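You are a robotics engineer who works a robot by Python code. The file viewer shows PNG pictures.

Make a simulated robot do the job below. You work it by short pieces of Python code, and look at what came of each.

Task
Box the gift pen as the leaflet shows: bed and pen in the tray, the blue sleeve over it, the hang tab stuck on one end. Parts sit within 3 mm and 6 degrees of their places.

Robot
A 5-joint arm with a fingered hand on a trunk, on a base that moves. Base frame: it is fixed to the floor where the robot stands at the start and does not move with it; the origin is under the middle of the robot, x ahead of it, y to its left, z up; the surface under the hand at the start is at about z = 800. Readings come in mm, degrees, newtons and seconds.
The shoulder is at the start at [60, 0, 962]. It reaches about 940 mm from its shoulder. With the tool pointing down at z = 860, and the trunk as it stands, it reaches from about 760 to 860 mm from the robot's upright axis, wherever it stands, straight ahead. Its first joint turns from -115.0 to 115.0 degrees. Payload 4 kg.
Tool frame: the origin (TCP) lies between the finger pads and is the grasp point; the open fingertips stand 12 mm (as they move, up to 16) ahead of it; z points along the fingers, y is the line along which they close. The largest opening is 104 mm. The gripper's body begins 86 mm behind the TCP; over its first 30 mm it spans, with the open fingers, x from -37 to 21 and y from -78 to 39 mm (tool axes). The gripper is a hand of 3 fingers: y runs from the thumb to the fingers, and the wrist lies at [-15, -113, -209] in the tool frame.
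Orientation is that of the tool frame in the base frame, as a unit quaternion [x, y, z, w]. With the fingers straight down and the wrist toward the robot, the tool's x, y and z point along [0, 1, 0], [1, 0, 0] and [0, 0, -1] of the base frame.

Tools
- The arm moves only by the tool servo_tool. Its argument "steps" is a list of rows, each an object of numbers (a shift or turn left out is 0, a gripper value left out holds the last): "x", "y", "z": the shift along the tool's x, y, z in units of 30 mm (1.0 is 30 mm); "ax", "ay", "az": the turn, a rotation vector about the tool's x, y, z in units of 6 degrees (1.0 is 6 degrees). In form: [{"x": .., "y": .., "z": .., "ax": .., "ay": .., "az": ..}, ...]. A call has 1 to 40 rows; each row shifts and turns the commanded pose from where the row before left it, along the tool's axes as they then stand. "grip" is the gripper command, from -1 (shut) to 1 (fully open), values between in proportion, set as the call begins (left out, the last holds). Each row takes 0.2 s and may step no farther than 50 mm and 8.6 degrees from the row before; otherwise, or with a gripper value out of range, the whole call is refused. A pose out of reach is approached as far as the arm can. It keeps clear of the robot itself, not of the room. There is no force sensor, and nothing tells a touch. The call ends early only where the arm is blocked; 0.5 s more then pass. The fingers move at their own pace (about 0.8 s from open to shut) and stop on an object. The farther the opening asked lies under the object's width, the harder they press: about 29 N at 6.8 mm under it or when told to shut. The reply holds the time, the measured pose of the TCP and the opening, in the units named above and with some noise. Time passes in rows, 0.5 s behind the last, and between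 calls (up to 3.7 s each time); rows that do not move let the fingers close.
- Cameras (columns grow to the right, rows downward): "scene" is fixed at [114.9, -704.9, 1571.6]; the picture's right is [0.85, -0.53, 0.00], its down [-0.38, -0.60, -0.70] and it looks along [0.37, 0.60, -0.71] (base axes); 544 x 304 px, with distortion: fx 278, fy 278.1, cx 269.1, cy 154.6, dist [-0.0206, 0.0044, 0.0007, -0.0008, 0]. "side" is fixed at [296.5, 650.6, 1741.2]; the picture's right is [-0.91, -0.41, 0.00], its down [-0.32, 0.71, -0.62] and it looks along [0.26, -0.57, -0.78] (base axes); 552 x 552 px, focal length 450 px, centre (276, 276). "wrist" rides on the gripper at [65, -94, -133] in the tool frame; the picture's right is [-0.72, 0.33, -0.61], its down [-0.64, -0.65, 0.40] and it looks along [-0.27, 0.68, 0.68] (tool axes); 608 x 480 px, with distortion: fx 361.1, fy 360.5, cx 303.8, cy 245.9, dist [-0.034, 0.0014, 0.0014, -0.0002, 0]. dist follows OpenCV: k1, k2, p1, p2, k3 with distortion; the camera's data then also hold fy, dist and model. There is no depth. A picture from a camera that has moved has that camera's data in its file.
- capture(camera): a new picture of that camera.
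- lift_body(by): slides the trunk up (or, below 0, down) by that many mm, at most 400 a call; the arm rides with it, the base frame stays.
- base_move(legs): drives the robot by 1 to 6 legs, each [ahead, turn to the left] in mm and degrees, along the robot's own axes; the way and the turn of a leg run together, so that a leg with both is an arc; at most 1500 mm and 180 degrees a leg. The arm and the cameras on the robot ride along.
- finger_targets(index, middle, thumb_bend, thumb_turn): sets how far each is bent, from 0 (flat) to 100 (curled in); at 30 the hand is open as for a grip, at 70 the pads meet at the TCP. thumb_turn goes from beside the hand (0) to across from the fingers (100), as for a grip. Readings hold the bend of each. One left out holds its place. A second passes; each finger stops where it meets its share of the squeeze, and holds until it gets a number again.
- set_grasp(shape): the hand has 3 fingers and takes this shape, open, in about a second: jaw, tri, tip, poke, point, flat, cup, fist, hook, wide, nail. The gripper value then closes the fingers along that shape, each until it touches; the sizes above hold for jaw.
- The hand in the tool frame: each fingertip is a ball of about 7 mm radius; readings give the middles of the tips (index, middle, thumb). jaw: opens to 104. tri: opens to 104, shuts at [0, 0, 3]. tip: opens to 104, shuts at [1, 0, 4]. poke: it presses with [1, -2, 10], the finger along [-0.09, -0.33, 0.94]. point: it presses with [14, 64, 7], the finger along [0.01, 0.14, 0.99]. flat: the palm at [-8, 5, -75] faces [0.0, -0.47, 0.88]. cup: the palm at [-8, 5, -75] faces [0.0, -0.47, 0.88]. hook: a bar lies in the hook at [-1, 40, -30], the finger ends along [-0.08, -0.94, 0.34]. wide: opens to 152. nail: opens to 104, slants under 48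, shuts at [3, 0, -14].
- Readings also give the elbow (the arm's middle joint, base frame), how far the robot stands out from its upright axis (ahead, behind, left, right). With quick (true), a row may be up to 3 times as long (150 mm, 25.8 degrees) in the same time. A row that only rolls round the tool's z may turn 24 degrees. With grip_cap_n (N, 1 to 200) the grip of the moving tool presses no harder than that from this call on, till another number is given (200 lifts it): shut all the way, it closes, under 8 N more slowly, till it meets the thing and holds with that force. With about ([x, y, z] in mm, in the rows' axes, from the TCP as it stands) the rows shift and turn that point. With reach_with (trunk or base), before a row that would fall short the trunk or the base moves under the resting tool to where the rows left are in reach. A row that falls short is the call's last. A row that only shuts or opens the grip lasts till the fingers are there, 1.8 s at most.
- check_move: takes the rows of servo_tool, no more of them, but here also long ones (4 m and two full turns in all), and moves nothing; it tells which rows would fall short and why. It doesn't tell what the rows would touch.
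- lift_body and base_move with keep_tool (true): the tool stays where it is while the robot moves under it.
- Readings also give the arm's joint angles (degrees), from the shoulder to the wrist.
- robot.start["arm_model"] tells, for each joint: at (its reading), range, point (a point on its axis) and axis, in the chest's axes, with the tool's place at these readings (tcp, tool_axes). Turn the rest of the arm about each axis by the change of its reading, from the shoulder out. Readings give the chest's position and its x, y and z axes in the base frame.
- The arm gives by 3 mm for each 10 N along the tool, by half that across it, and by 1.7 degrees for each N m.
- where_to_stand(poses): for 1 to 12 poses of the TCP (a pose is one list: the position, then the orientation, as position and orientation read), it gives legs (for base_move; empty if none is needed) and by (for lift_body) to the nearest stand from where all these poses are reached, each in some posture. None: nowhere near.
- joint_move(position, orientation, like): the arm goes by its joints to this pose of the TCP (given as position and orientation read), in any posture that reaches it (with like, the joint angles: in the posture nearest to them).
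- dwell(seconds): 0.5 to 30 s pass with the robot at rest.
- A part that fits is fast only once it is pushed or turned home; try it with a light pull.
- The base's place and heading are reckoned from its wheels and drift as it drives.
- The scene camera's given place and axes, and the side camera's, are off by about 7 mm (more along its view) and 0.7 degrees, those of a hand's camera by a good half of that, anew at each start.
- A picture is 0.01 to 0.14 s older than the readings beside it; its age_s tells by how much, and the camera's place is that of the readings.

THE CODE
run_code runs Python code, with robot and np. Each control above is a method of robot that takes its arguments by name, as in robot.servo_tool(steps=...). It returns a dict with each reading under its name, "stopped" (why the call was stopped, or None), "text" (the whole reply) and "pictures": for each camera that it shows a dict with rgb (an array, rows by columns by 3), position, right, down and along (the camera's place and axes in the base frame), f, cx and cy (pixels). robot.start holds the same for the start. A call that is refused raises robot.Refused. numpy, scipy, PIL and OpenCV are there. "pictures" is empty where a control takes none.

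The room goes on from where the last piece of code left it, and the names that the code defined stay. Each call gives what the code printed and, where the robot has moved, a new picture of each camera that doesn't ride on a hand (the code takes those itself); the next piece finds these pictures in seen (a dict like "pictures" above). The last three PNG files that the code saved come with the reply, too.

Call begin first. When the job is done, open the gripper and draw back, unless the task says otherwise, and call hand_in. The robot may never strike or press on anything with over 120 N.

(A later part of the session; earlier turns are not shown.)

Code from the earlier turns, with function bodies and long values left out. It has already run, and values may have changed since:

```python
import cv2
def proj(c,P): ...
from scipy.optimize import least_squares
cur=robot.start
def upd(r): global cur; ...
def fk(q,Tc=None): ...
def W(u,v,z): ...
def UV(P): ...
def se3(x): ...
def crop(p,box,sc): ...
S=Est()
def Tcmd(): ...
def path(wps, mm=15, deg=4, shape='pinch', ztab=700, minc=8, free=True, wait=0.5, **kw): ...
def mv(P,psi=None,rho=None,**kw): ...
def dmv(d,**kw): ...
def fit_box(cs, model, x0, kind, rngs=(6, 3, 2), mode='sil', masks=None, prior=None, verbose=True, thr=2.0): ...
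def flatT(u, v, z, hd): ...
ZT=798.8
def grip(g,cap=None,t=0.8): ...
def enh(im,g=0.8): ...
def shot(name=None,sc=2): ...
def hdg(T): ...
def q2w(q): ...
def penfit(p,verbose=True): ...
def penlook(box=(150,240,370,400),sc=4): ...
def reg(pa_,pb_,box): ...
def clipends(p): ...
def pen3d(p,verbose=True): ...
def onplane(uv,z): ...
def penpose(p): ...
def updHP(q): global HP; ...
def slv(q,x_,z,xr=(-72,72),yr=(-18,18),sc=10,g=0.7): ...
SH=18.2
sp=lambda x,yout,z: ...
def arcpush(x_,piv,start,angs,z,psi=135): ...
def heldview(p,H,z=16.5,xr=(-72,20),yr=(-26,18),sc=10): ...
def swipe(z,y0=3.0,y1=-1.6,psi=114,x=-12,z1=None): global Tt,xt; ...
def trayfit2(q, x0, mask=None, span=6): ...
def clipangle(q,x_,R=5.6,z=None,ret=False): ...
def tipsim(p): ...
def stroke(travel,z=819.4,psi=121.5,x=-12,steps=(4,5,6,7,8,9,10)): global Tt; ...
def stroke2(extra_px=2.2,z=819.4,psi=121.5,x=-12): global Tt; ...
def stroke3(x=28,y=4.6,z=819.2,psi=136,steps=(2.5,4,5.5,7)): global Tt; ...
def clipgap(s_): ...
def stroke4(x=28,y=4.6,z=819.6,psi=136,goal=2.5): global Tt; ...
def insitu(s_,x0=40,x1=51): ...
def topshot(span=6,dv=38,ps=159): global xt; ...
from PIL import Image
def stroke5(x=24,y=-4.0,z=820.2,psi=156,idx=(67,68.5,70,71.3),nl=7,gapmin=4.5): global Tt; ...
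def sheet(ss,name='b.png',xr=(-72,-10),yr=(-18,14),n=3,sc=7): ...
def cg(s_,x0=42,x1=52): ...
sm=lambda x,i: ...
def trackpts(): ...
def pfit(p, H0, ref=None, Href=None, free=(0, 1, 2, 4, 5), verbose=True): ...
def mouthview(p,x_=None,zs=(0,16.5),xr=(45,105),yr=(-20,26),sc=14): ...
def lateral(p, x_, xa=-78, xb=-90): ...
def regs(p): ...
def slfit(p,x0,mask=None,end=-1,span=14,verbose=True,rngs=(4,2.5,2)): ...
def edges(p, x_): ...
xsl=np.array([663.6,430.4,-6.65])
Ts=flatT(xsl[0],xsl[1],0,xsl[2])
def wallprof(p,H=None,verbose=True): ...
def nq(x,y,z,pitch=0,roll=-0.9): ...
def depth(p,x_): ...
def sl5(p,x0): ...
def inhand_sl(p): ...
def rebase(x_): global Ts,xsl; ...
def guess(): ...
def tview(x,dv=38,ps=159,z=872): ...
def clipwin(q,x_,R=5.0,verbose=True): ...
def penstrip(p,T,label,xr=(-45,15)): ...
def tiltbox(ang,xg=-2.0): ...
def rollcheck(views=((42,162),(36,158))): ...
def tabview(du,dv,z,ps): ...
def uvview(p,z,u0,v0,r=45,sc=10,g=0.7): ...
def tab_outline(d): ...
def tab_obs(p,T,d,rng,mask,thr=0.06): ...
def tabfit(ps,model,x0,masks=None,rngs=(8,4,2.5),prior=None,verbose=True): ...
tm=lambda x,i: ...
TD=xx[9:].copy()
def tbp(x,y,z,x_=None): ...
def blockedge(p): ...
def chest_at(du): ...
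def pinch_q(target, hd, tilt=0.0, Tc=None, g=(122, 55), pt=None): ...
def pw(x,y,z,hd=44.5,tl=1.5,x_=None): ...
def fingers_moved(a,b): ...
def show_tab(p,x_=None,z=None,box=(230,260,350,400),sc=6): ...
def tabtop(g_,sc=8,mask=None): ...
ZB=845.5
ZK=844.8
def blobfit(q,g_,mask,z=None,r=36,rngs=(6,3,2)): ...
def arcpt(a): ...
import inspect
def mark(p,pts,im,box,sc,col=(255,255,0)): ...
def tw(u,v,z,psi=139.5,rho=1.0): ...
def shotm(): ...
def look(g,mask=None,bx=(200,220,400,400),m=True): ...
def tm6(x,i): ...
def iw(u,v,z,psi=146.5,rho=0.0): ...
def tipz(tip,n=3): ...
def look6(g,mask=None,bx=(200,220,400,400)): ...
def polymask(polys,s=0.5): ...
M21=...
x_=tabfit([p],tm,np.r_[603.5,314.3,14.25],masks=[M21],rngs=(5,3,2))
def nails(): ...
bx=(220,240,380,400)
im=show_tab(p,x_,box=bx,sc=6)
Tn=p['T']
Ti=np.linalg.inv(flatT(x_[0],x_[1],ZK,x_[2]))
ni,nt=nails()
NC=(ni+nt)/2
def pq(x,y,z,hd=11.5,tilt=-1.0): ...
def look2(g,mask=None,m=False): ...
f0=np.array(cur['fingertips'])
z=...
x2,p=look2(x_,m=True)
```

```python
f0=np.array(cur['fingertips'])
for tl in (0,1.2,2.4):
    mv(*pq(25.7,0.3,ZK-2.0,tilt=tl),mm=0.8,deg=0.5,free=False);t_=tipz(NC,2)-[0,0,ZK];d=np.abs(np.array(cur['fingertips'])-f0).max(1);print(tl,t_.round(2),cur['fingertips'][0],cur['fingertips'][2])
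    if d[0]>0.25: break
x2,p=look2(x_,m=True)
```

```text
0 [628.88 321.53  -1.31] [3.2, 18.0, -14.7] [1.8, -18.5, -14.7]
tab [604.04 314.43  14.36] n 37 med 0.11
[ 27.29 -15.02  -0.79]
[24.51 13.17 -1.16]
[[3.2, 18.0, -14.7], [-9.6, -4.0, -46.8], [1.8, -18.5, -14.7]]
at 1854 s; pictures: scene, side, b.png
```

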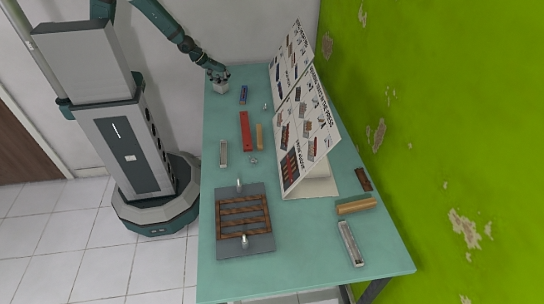

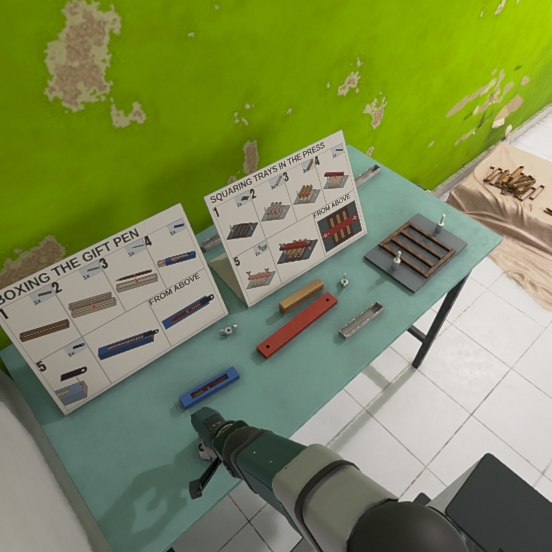

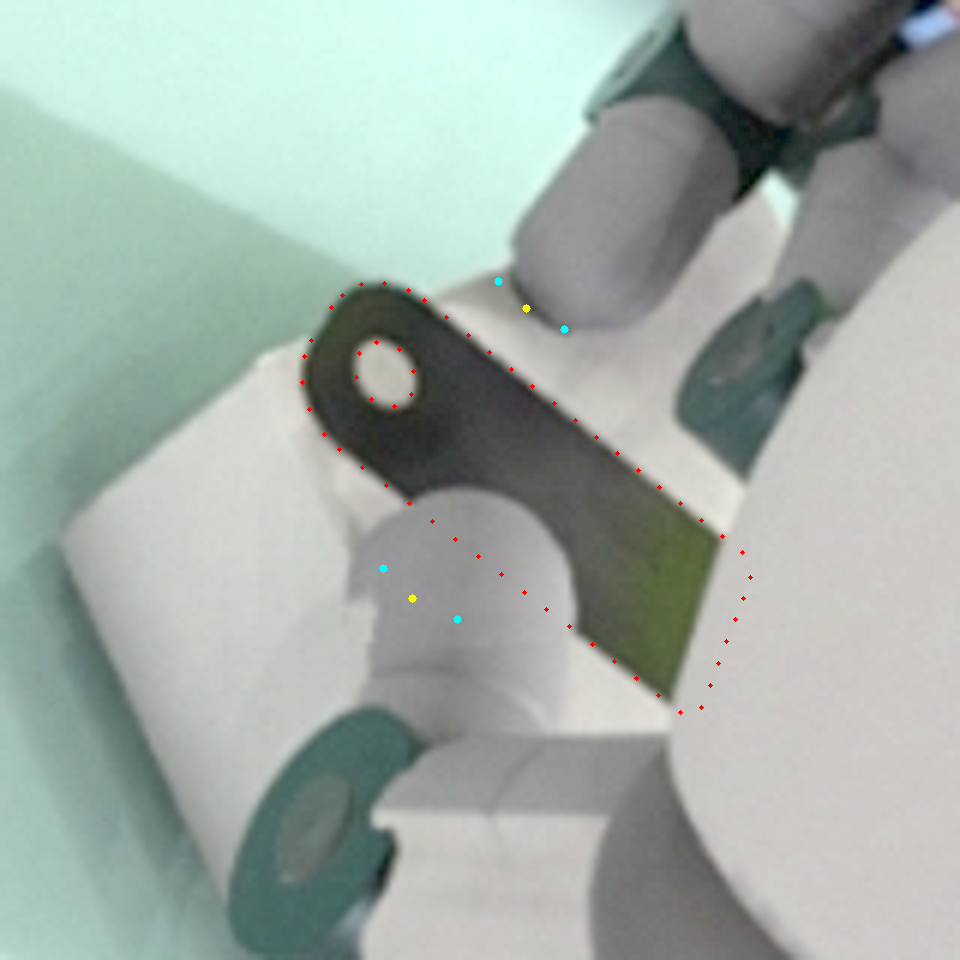

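```python
grip(-1,5,1.5)
p=shotm();bx=(220,240,380,400);Image.fromarray(show_tab(p,x2,box=bx,sc=6)).save('b.png')
```

```text
grip -1 gap 11.7 [[3.3, 11.8, -13.9], [-9.4, -2.7, -56.8], [2.4, -13.7, -15.0]] [74.0, 100.0, 50.0, 100.0]
at 1857 s; pictures: scene, side, b.png
```

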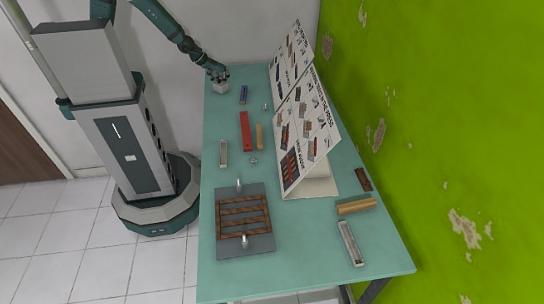

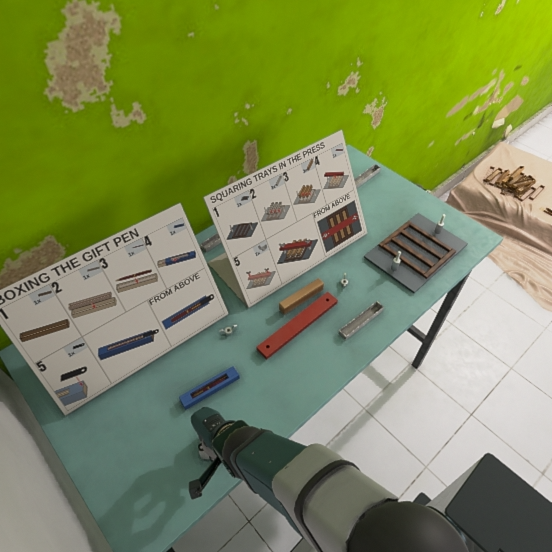

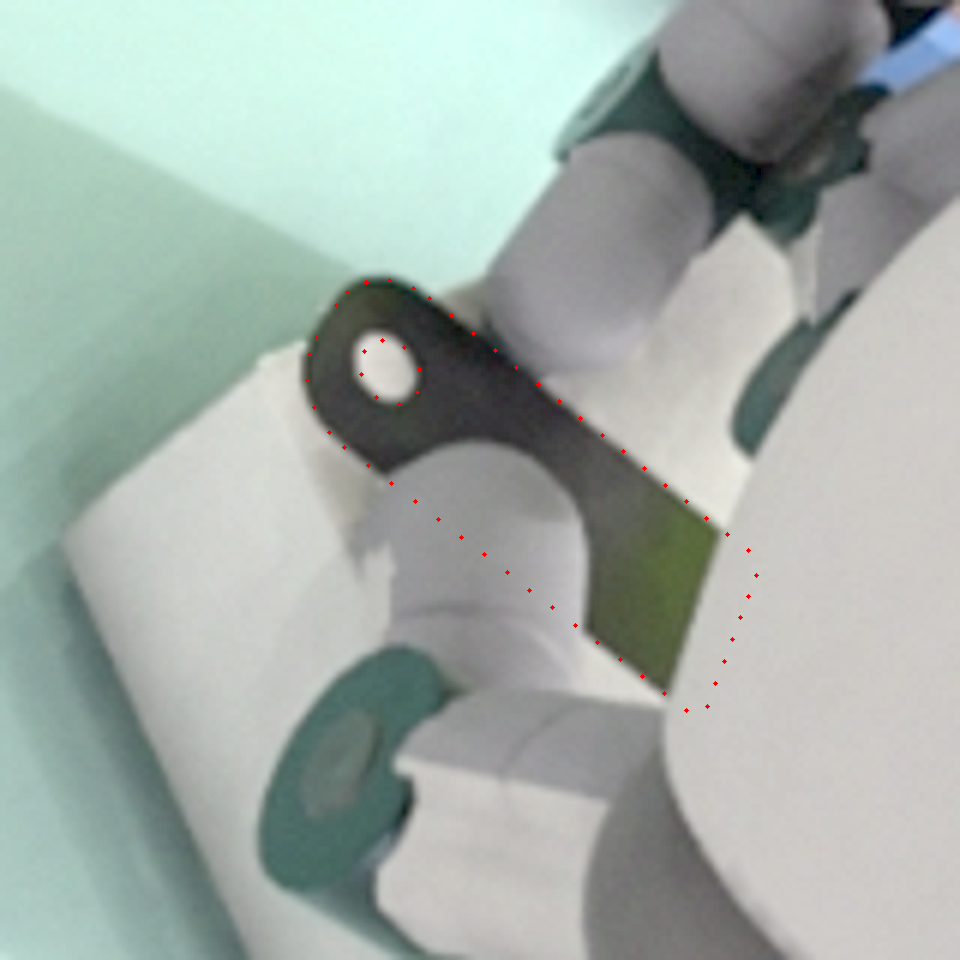

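```python
for k in range(3):
    upd(robot.dwell(seconds=1.0));print(cur['finger_gap'],cur['fingertips'],cur['bend'])
p=shotm();Image.fromarray(show_tab(p,x2,box=bx,sc=6)).save('b.png')
```

```text
11.7 [[3.3, 11.8, -13.9], [-9.4, -2.7, -56.8], [2.4, -13.7, -15.0]] [74.0, 100.0, 50.0, 100.0]
11.7 [[3.3, 11.8, -13.9], [-9.4, -2.7, -56.8], [2.4, -13.7, -15.0]] [74.0, 100.0, 50.0, 100.0]
11.7 [[3.3, 11.8, -13.9], [-9.4, -2.7, -56.8], [2.4, -13.7, -15.0]] [74.0, 100.0, 50.0, 100.0]
at 1860 s; pictures: scene, side, b.png
```

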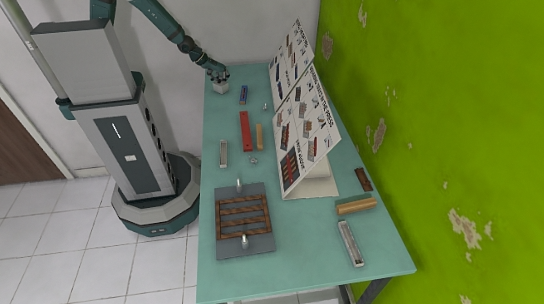

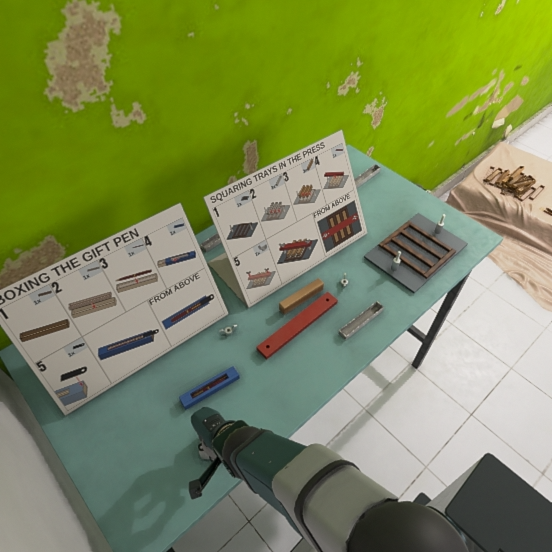

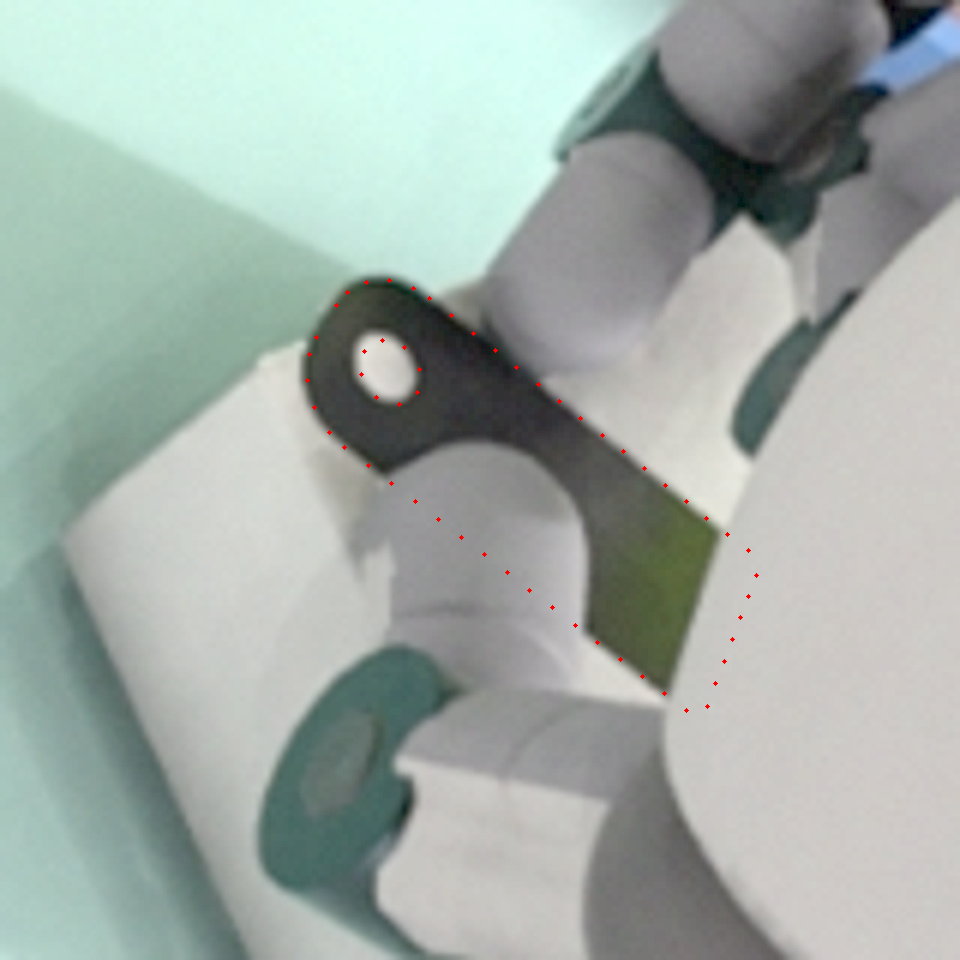

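```python
dmv([0,0,6],mm=1.0)
print(cur['finger_gap'],cur['fingertips'])
p=shot();Image.fromarray(show_tab(p,x2,box=bx,sc=6)).save('b.png')
```

```text
11.2 [[3.3, 11.8, -13.9], [-9.4, -2.7, -56.8], [2.4, -13.7, -15.0]]
at 1862 s; pictures: scene, side, b.png
```

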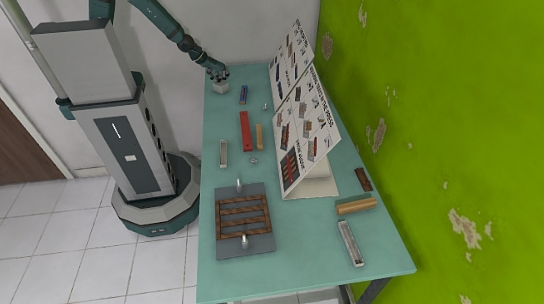

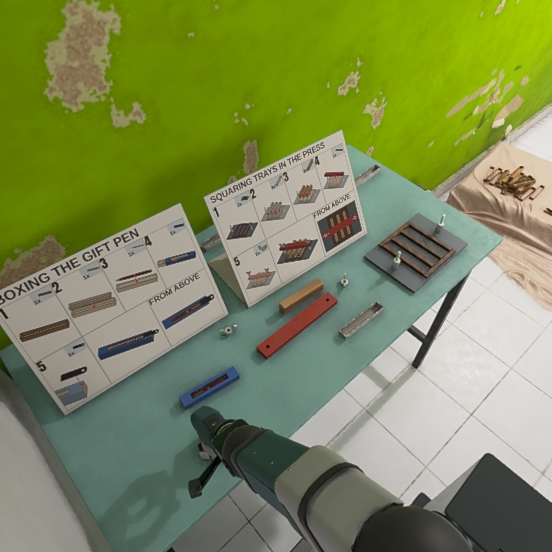

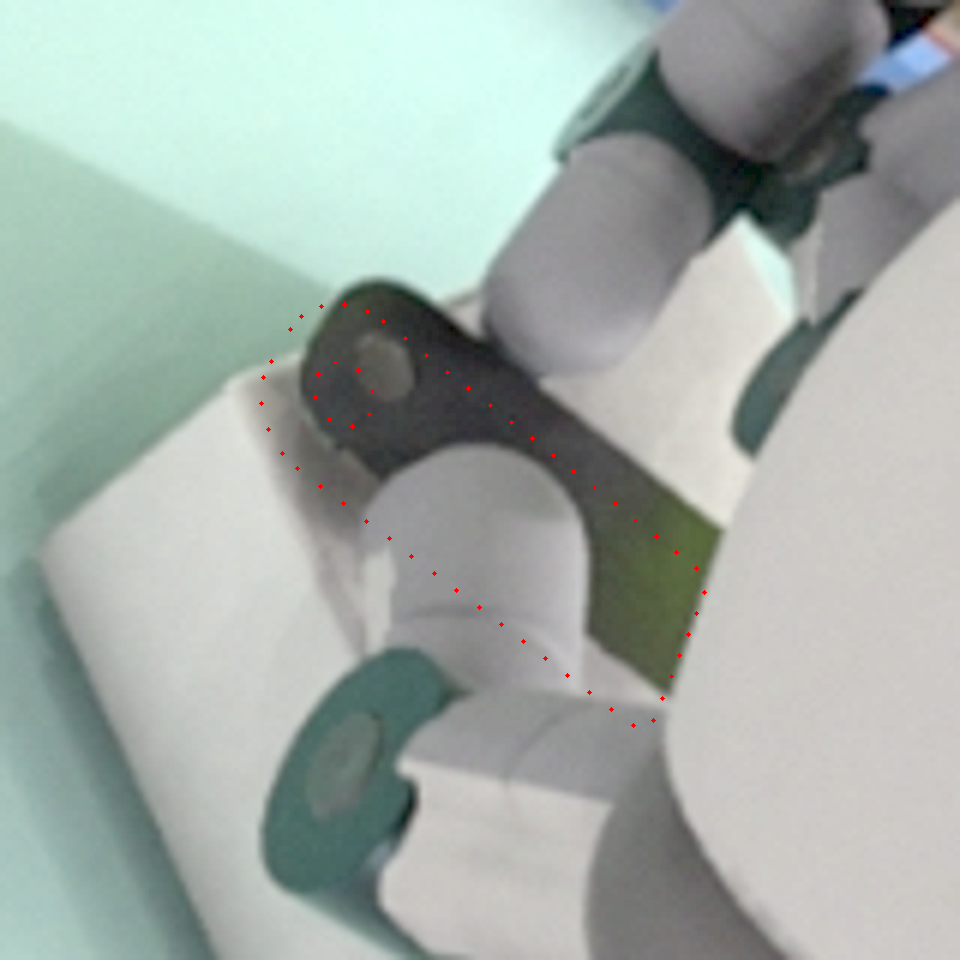

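```python
dmv([0,0,10],mm=2.0)
print(cur['finger_gap'],cur['fingertips'])
p=shot('a.png')
def c2f(P): return (np.array(P)/6+[220,240])
MH=polymask([[(850,335),(1216,380),(1216,960),(1100,960),(930,730),(720,875),(640,845)]])
MH|=polymask([c2f([(472,300),(470,335),(530,395),(600,385),(650,340),(730,230),(800,270),(720,400),(735,470),(700,540),(655,690),(600,690),(600,540),(570,470),(510,432),(440,436),(370,475),(345,530),(380,640),(250,830),(300,960),(960,960),(960,0),(640,0),(545,150)]),c2f([(900,0),(2000,0),(2000,1400),(600,1400),(660,900)])],1)
# in-hand pose: tab frame in tool frame
Tg=p['T'];H0=np.linalg.inv(Tg)@flatT(x2[0],x2[1],ZB+15,x2[2])
def tabH(ps,H,prior=0.03,mask=None):
    md=lambda x,i:(ps[i]['T']@H@se3(x),TD)
    x=tabfit(ps,md,np.zeros(6),masks=[MH if mask is None else mask]*len(ps),rngs=(5,3,2),prior=lambda x:prior*x)
    return H@se3(x)
def showH(p,H,bx=(220,240,380,400),sc=6):
    T=p['T']@H;im=enh(crop(p,bx,sc),0.6).copy();P=tab_outline(TD)[0]
    for u in (proj(p,P@T[:3,:3].T+T[:3,3])+.5-bx[:2])*sc-.5: cv2.circle(im,(int(round(u[0])),int(round(u[1]))),2,(255,0,0),-1)
    return im
def tabw(H,T=None):
    T=(Tcmd() if T is None else T)@H;print('tab w',UV(T[:3,3]).round(2),'hd %.2f pitch(hole up) %.2f roll(far up) %.2f'%(hdg(T),np.degrees(np.arcsin(T[2,0])),-np.degrees(np.arcsin(T[2,1]))));return T
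HB=tabH([p],H0);tabw(HB);print('pinch pt in tool',(HB@[26,0,0,1])[:3], 'nails in tab',[(np.linalg.inv(HB)@np.r_[v,1])[:3].round(1) for v in nails()])
Image.fromarray(showH(p,HB)).save('b.png')
```

```text
11.2 [[3.3, 11.8, -13.9], [-9.4, -2.7, -56.8], [2.4, -13.7, -15.0]]
tab [-1.   -2.28 -1.97 -3.1  -0.49  0.93] n 37 med 0.05
tab w [602.5  316.39 858.53] hd 13.41 pitch(hole up) 0.47 roll(far up) 3.10
pinch pt in tool [ 2.25  0.49 -5.16] nails in tab [array([27.3, -7. , -0.5]), array([25.7, 10.1,  1.2])]
at 1863 s; pictures: scene, side, a.png, b.png
```

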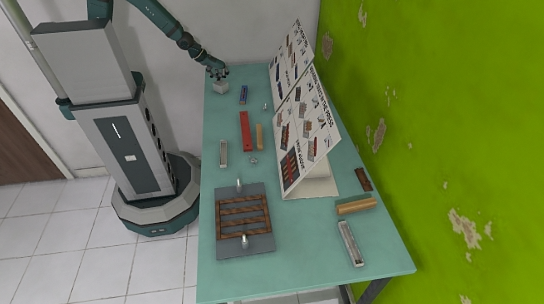

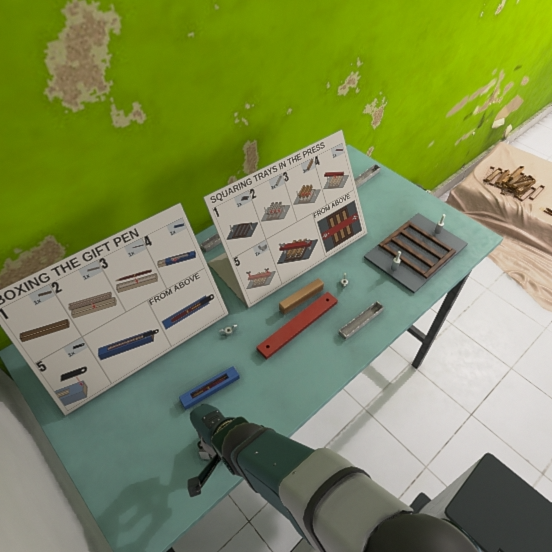

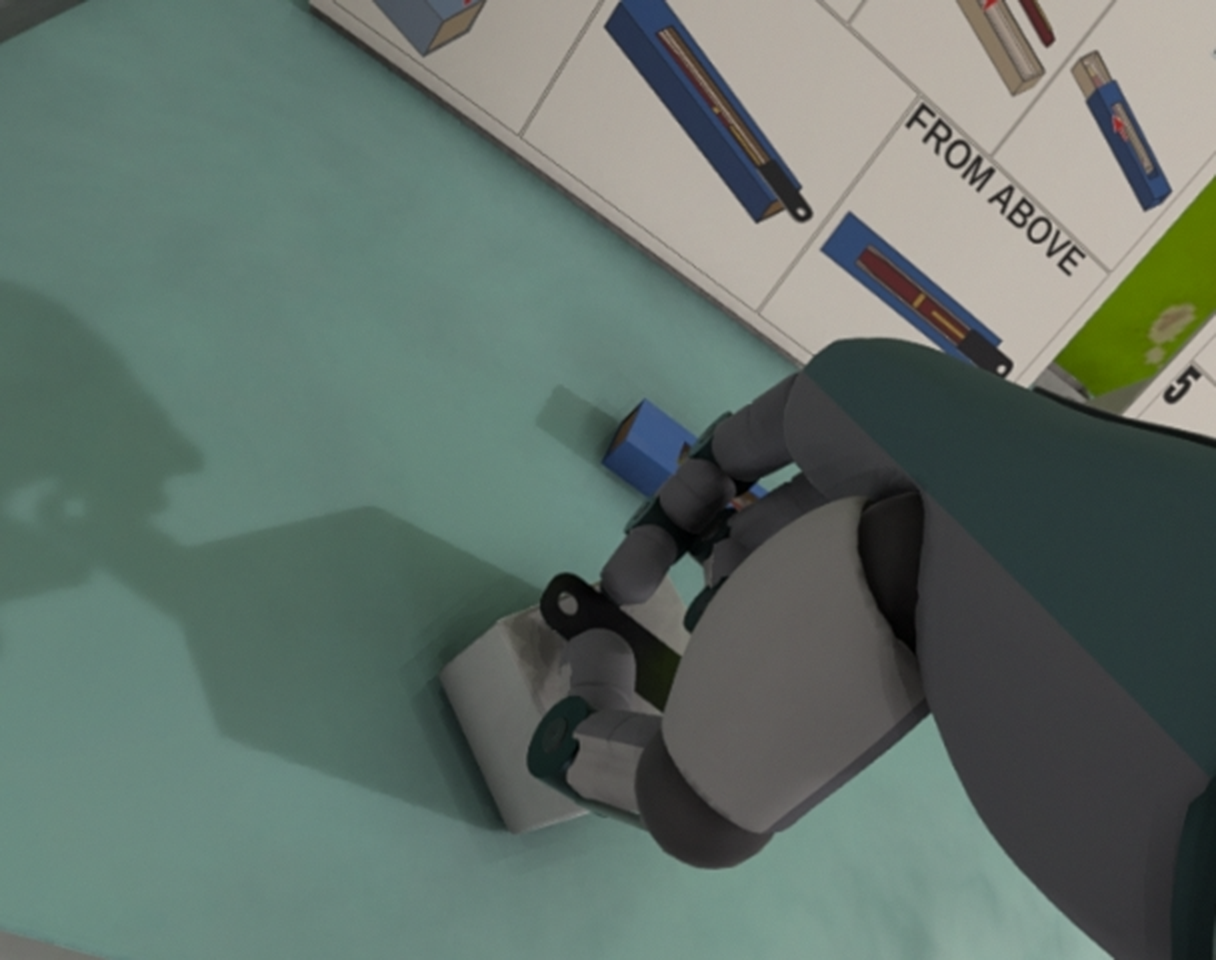

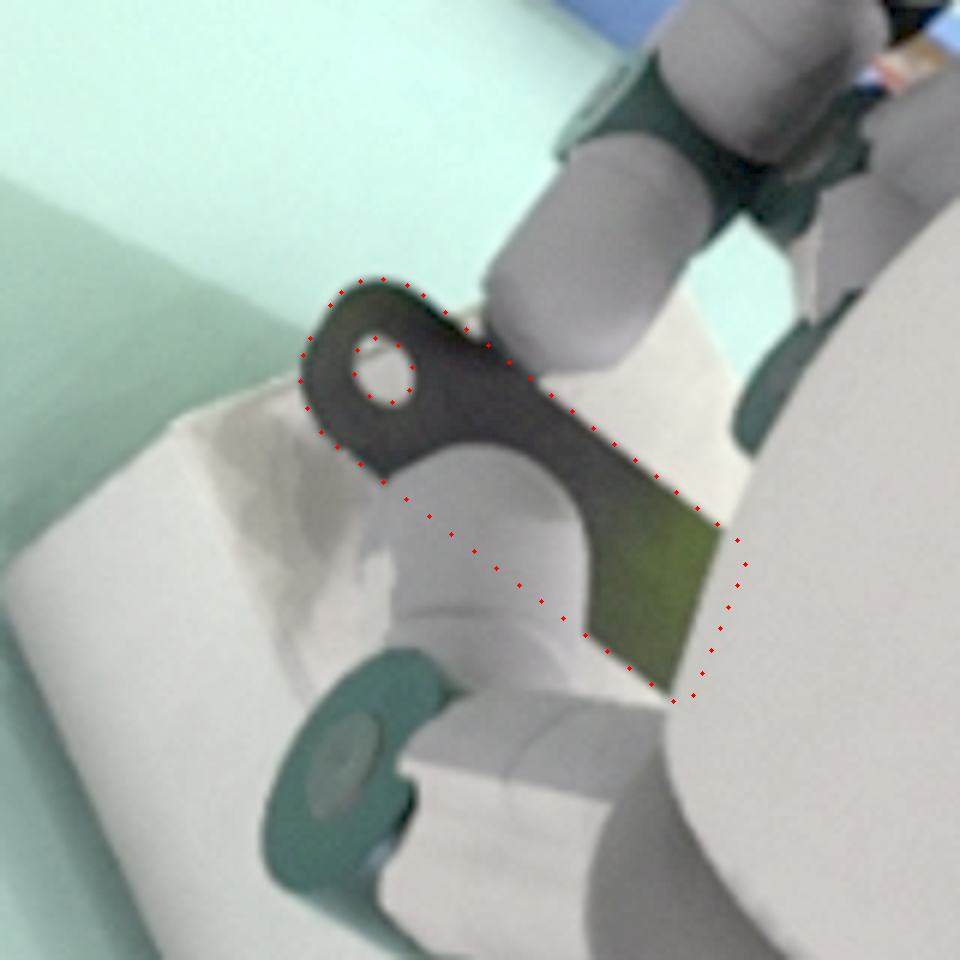

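```python
def tabH(ps,H,mask=None,ypin=-1.0):
    md=lambda x,i:(ps[i]['T']@H@se3(x),TD)
    x=tabfit(ps,md,np.zeros(6),masks=[MH if mask is None else mask]*len(ps),rngs=(5,3,2),prior=lambda x:np.r_[0.02*x,3*((H@se3(x)@[26,0,0,1])[1]-ypin)])
    return H@se3(x)
HB=tabH([p],HB);tabw(HB);print((HB@[26,0,0,1])[:3])
rebase(xsl)
def tab_pose(xs,yout,z,dh=0.0,roll=2.0,H=None,ref=22.7):
    H=HB if H is None else H;tg=sp(xs+ref,yout,z)
    def res(q):
        T=fk(q,S.Tc)@H
        return np.r_[(T@[ref,0,0,1])[:3]-tg,3*(hdg(T)-xsl[2]-dh),3*(-np.degrees(np.arcsin(T[2,1]))-roll)]
    q=least_squares(res,S.q).x;T=fk(q,S.Tc)@H
    return q2w(q),np.degrees(np.arcsin(T[2,0]))
w,pi_=tab_pose(44.85,0,817.7);print(w,pi_)
w1,_=tab_pose(30,-42,860);w2,_=tab_pose(30,-30,838)
path([w1,w2],mm=5)
p1=shot('a.png');print(cur['finger_gap']);HB1=tabH([p1],HB);tabw(HB1)
```

```text
tab [ 0.51  1.39  2.18  1.2  -0.04  0.  ] n 37 med 0.04
tab w [603.33 315.05 860.64] hd 13.41 pitch(hole up) 0.51 roll(far up) 1.90
[ 3.04 -0.99 -7.21]
(array([648.54, 381.79, 810.15]), np.float64(142.86670036921637), np.float64(5.461029154165617)) -3.0830803849514754
10.3
tab [-0.02  0.26 -0.18  4.62 -0.71 -0.57] n 38 med 0.08
tab w [577.73 403.38 839.31] hd 10.05 pitch(hole up) -3.21 roll(far up) -2.58
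at 1869 s; pictures: scene, side, a.png
```

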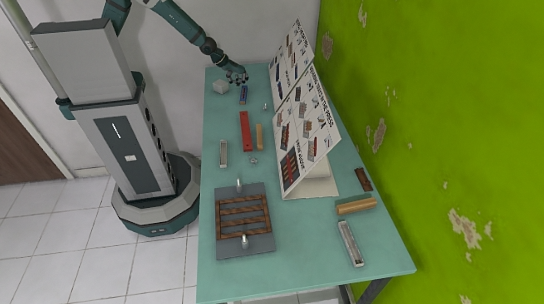

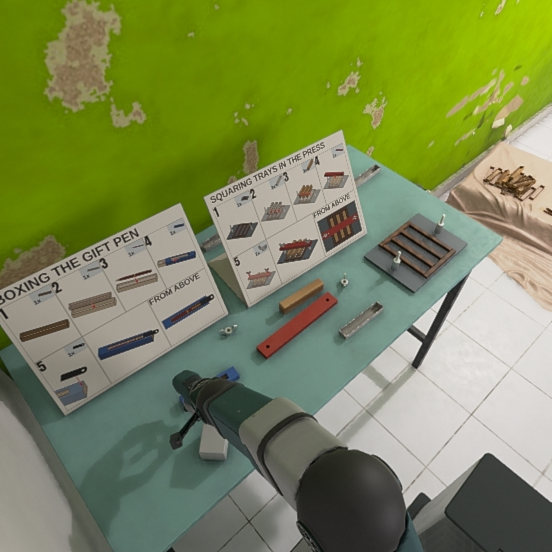

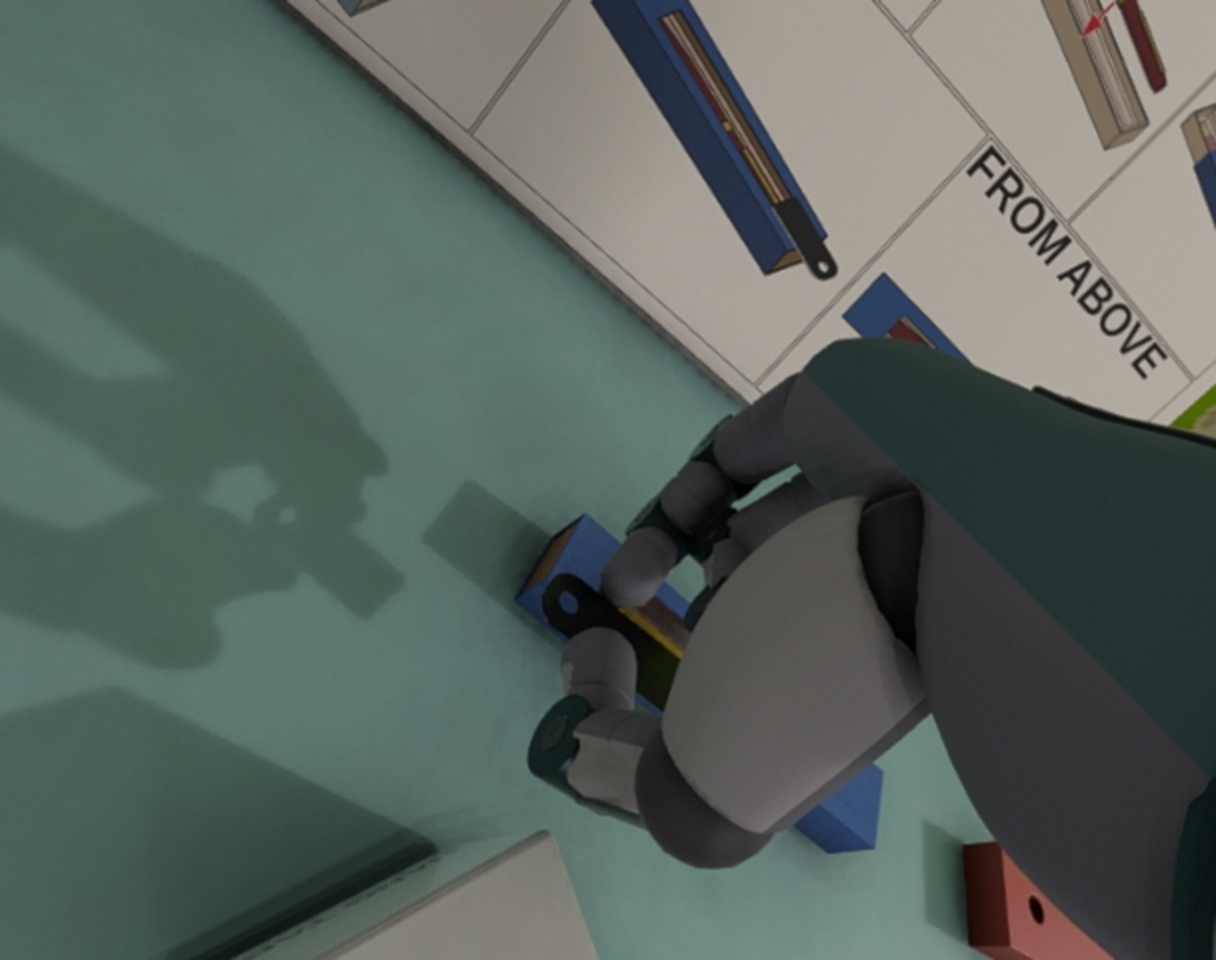

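```python
MHT=MH|polymask([c2f([(290,380),(320,280),(390,260),(730,510),(680,720),(370,490)])],1)
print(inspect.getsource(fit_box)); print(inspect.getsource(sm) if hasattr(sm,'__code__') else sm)
path([tab_pose(-25,-25,838)[0]],mm=5);p2=shot('a.png');print(cur['finger_gap'])
xa=slfit(p2,xsl,mask=MHT,end=1,span=8,rngs=(7,4,2.5,2))
Image.fromarray(slv(p2,xa) if 'x' in inspect.signature(slv).parameters or True else 0).save('b.png')
```

```text
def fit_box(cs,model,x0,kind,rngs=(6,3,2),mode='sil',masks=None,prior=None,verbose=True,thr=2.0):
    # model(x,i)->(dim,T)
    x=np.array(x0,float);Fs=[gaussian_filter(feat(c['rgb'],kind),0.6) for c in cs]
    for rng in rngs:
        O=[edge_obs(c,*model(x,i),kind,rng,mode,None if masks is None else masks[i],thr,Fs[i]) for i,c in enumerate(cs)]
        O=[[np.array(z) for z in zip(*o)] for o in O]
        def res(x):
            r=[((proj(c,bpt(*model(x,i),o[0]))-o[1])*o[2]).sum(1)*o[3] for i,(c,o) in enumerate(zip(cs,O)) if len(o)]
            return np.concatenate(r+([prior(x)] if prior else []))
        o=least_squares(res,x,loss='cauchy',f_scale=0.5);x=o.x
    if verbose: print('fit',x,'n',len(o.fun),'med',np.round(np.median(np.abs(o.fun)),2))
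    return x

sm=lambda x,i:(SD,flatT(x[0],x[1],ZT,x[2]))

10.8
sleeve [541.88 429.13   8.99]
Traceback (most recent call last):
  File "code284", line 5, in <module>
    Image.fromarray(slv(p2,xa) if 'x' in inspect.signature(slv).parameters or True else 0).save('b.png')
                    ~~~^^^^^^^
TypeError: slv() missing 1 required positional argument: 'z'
at 1872 s; pictures: scene, side, a.png
```

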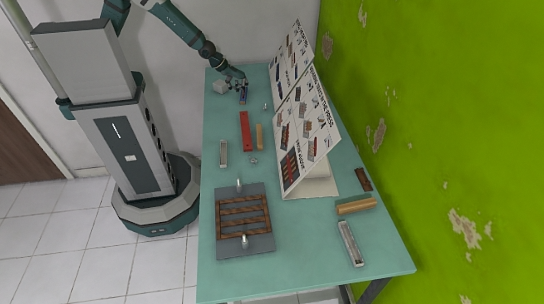

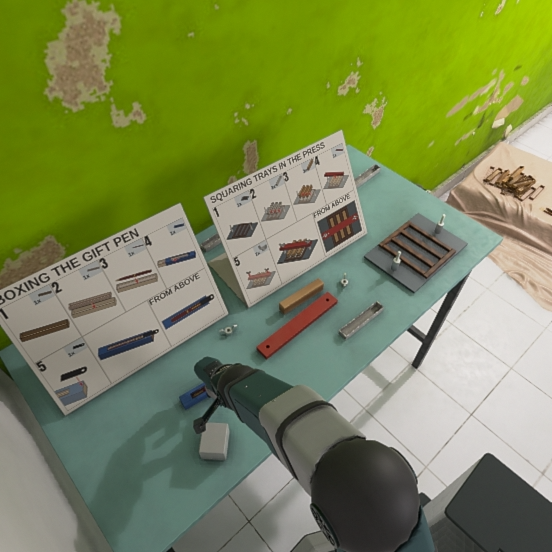

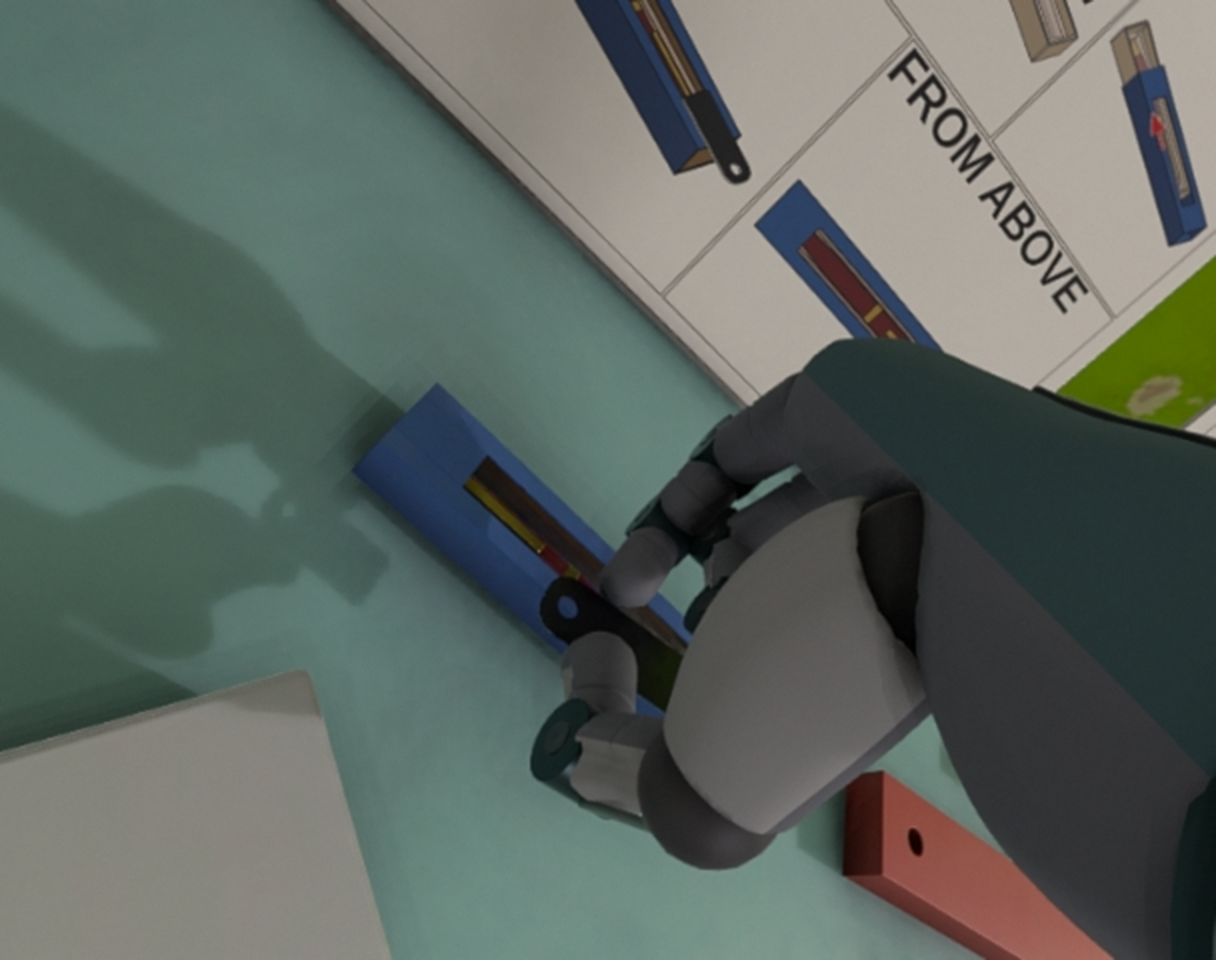

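```python
def overlay(p,H,xs_,bx=(220,220,380,380),sc=6):
    im=showH(p,H,bx,sc);T=flatT(xs_[0],xs_[1],ZT+SH,xs_[2])
    def pl(P,col):
        u=(proj(p,np.c_[P,np.zeros(len(P))]@T[:3,:3].T+T[:3,3])+.5-bx[:2])*sc-.5
        for a in u: cv2.circle(im,(int(round(a[0])),int(round(a[1]))),1,col,-1)
    t=np.linspace(0,1,25)[:,None];L=lambda a,b:np.array(a)+t*(np.array(b)-a)
    for a,b in (((30,13.3),(67.6,13.3)),((30,-13.3),(67.6,-13.3)),((67.6,-13.3),(67.6,13.3)),((44.85,-6),(44.85,6))): pl(L(a,b),(255,255,0))
    pl(tab_outline(TD)[0][:,:2]+[44.85,0],(0,255,255));return im
xb_=slfit(p1,xa,mask=MHT,end=1,span=3,rngs=(4,2.5,2)) 
rebase(xa)
path([tab_pose(30,-10,834)[0],tab_pose(44,0,825)[0]],mm=5);p3=shot();print(cur['finger_gap'],cur['fingertips'])
HB3=tabH([p3],HB);T=tabw(HB3);print(np.linalg.inv(Ts)@T[:,3],(HB3@[26,0,0,1])[:3])
Image.fromarray(overlay(p3,HB3,xa)).save('b.png')
```

```text
sleeve [539.09 428.84   8.22]
9.6 [[2.9, 12.0, -12.3], [-9.4, -2.7, -56.8], [2.5, -14.0, -15.1]]
tab [ 0.15  0.04 -0.39  4.71  0.26 -0.05] n 38 med 0.06
tab w [585.73 436.12 826.02] hd 9.04 pitch(hole up) -3.81 roll(far up) -2.69
[ 44.41  -0.05 826.02   1.  ] [ 3.13 -0.99 -6.68]
at 1876 s; pictures: scene, side, b.png
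```

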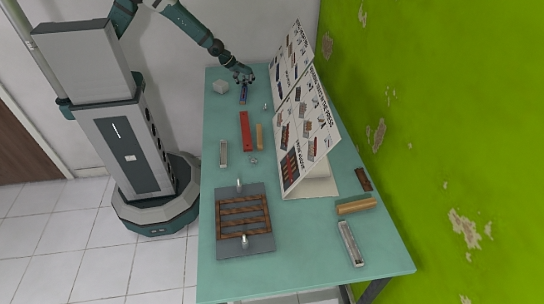

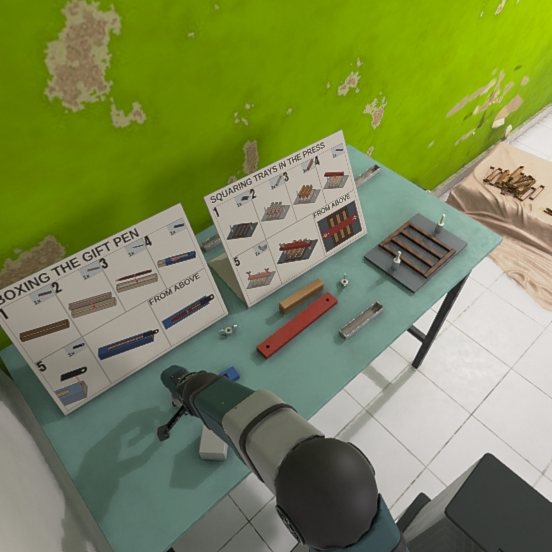

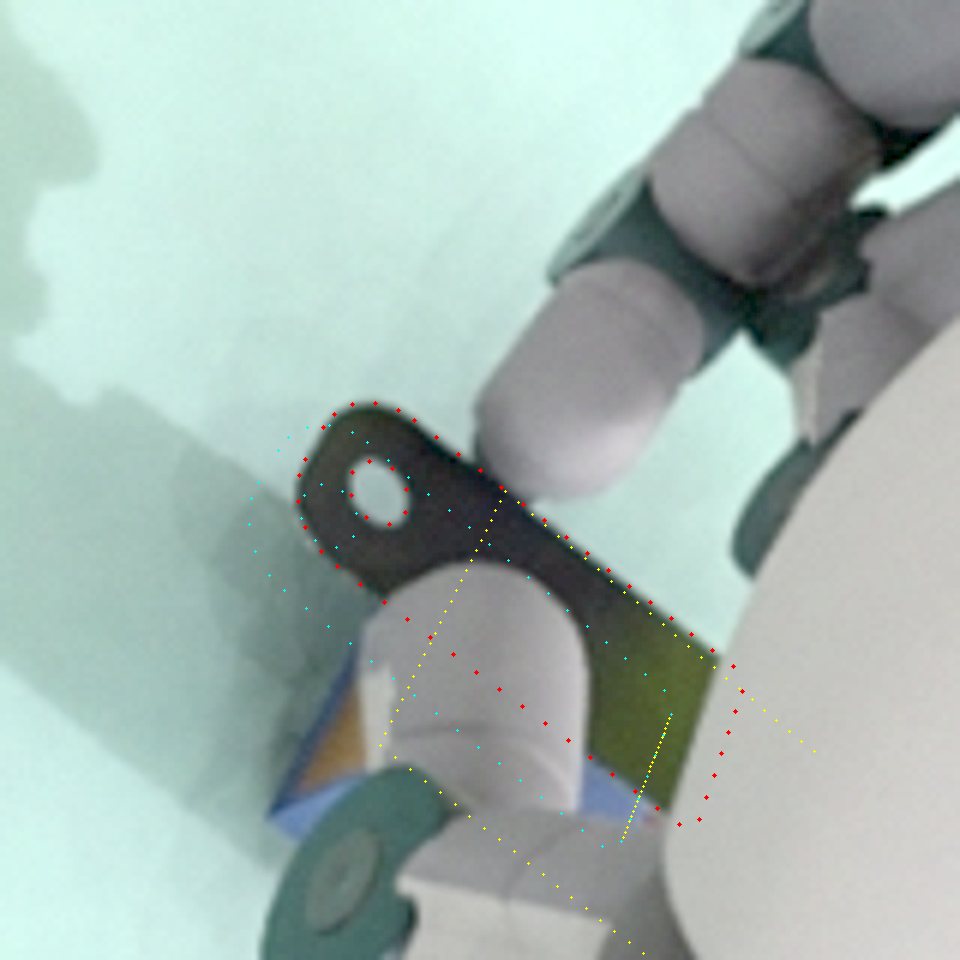

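```python
def boxov(p,xs_,bx,sc):
    im=enh(crop(p,bx,sc),0.6).copy();T=flatT(xs_[0],xs_[1],ZT,xs_[2]);t=np.linspace(0,1,40)[:,None];L=lambda a,b:np.array(a)+t*(np.array(b)-a)
    E=[((0,s*13.3,z),(67.6,s*13.3,z)) for s,z in ((1,0),(1,SH),(-1,SH))]+[((67.6,-13.3,z),(67.6,13.3,z)) for z in (0,SH)]+[((67.6,s*13.3,0),(67.6,s*13.3,SH)) for s in(1,-1)]+[((44.85,-7,SH),(44.85,7,SH))]
    for a,b in E:
        for u in ((proj(p,L(a,b)@T[:3,:3].T+T[:3,3])+.5-bx[:2])*sc-.5)[::2]: cv2.circle(im,(int(round(u[0])),int(round(u[1]))),1,(255,0,0),-1)
    return im
for q in (p,p1,p2,p3):
    try: print(fit_box([q],sm,xa,'bg',rngs=(4,2.5,2),masks=[MHT],prior=lambda x:0.2*(x-xa),verbose=False).round(2))
    except Exception as e: print(e)
xj=fit_box([p,p1,p2],sm,xa,'bg',rngs=(4,2.5,2),masks=[MHT]*3)
Image.fromarray(np.hstack([boxov(p1,xa,(240,240,330,340),8),boxov(p2,xa,(170,180,260,280),8)])).save('a.png')
Image.fromarray(np.hstack([boxov(p,xa,(280,180,370,280),8),boxov(p3,xa,(250,280,340,380),8)])).save('b.png')
```

```text
[539.71 428.55   9.28]
[543.14 429.6    7.94]
[541.9  429.14   8.98]
[541.23 429.17   7.76]
fit [541.92 429.14   8.92] n 95 med 0.26
at 1876 s; pictures: a.png, b.png
```

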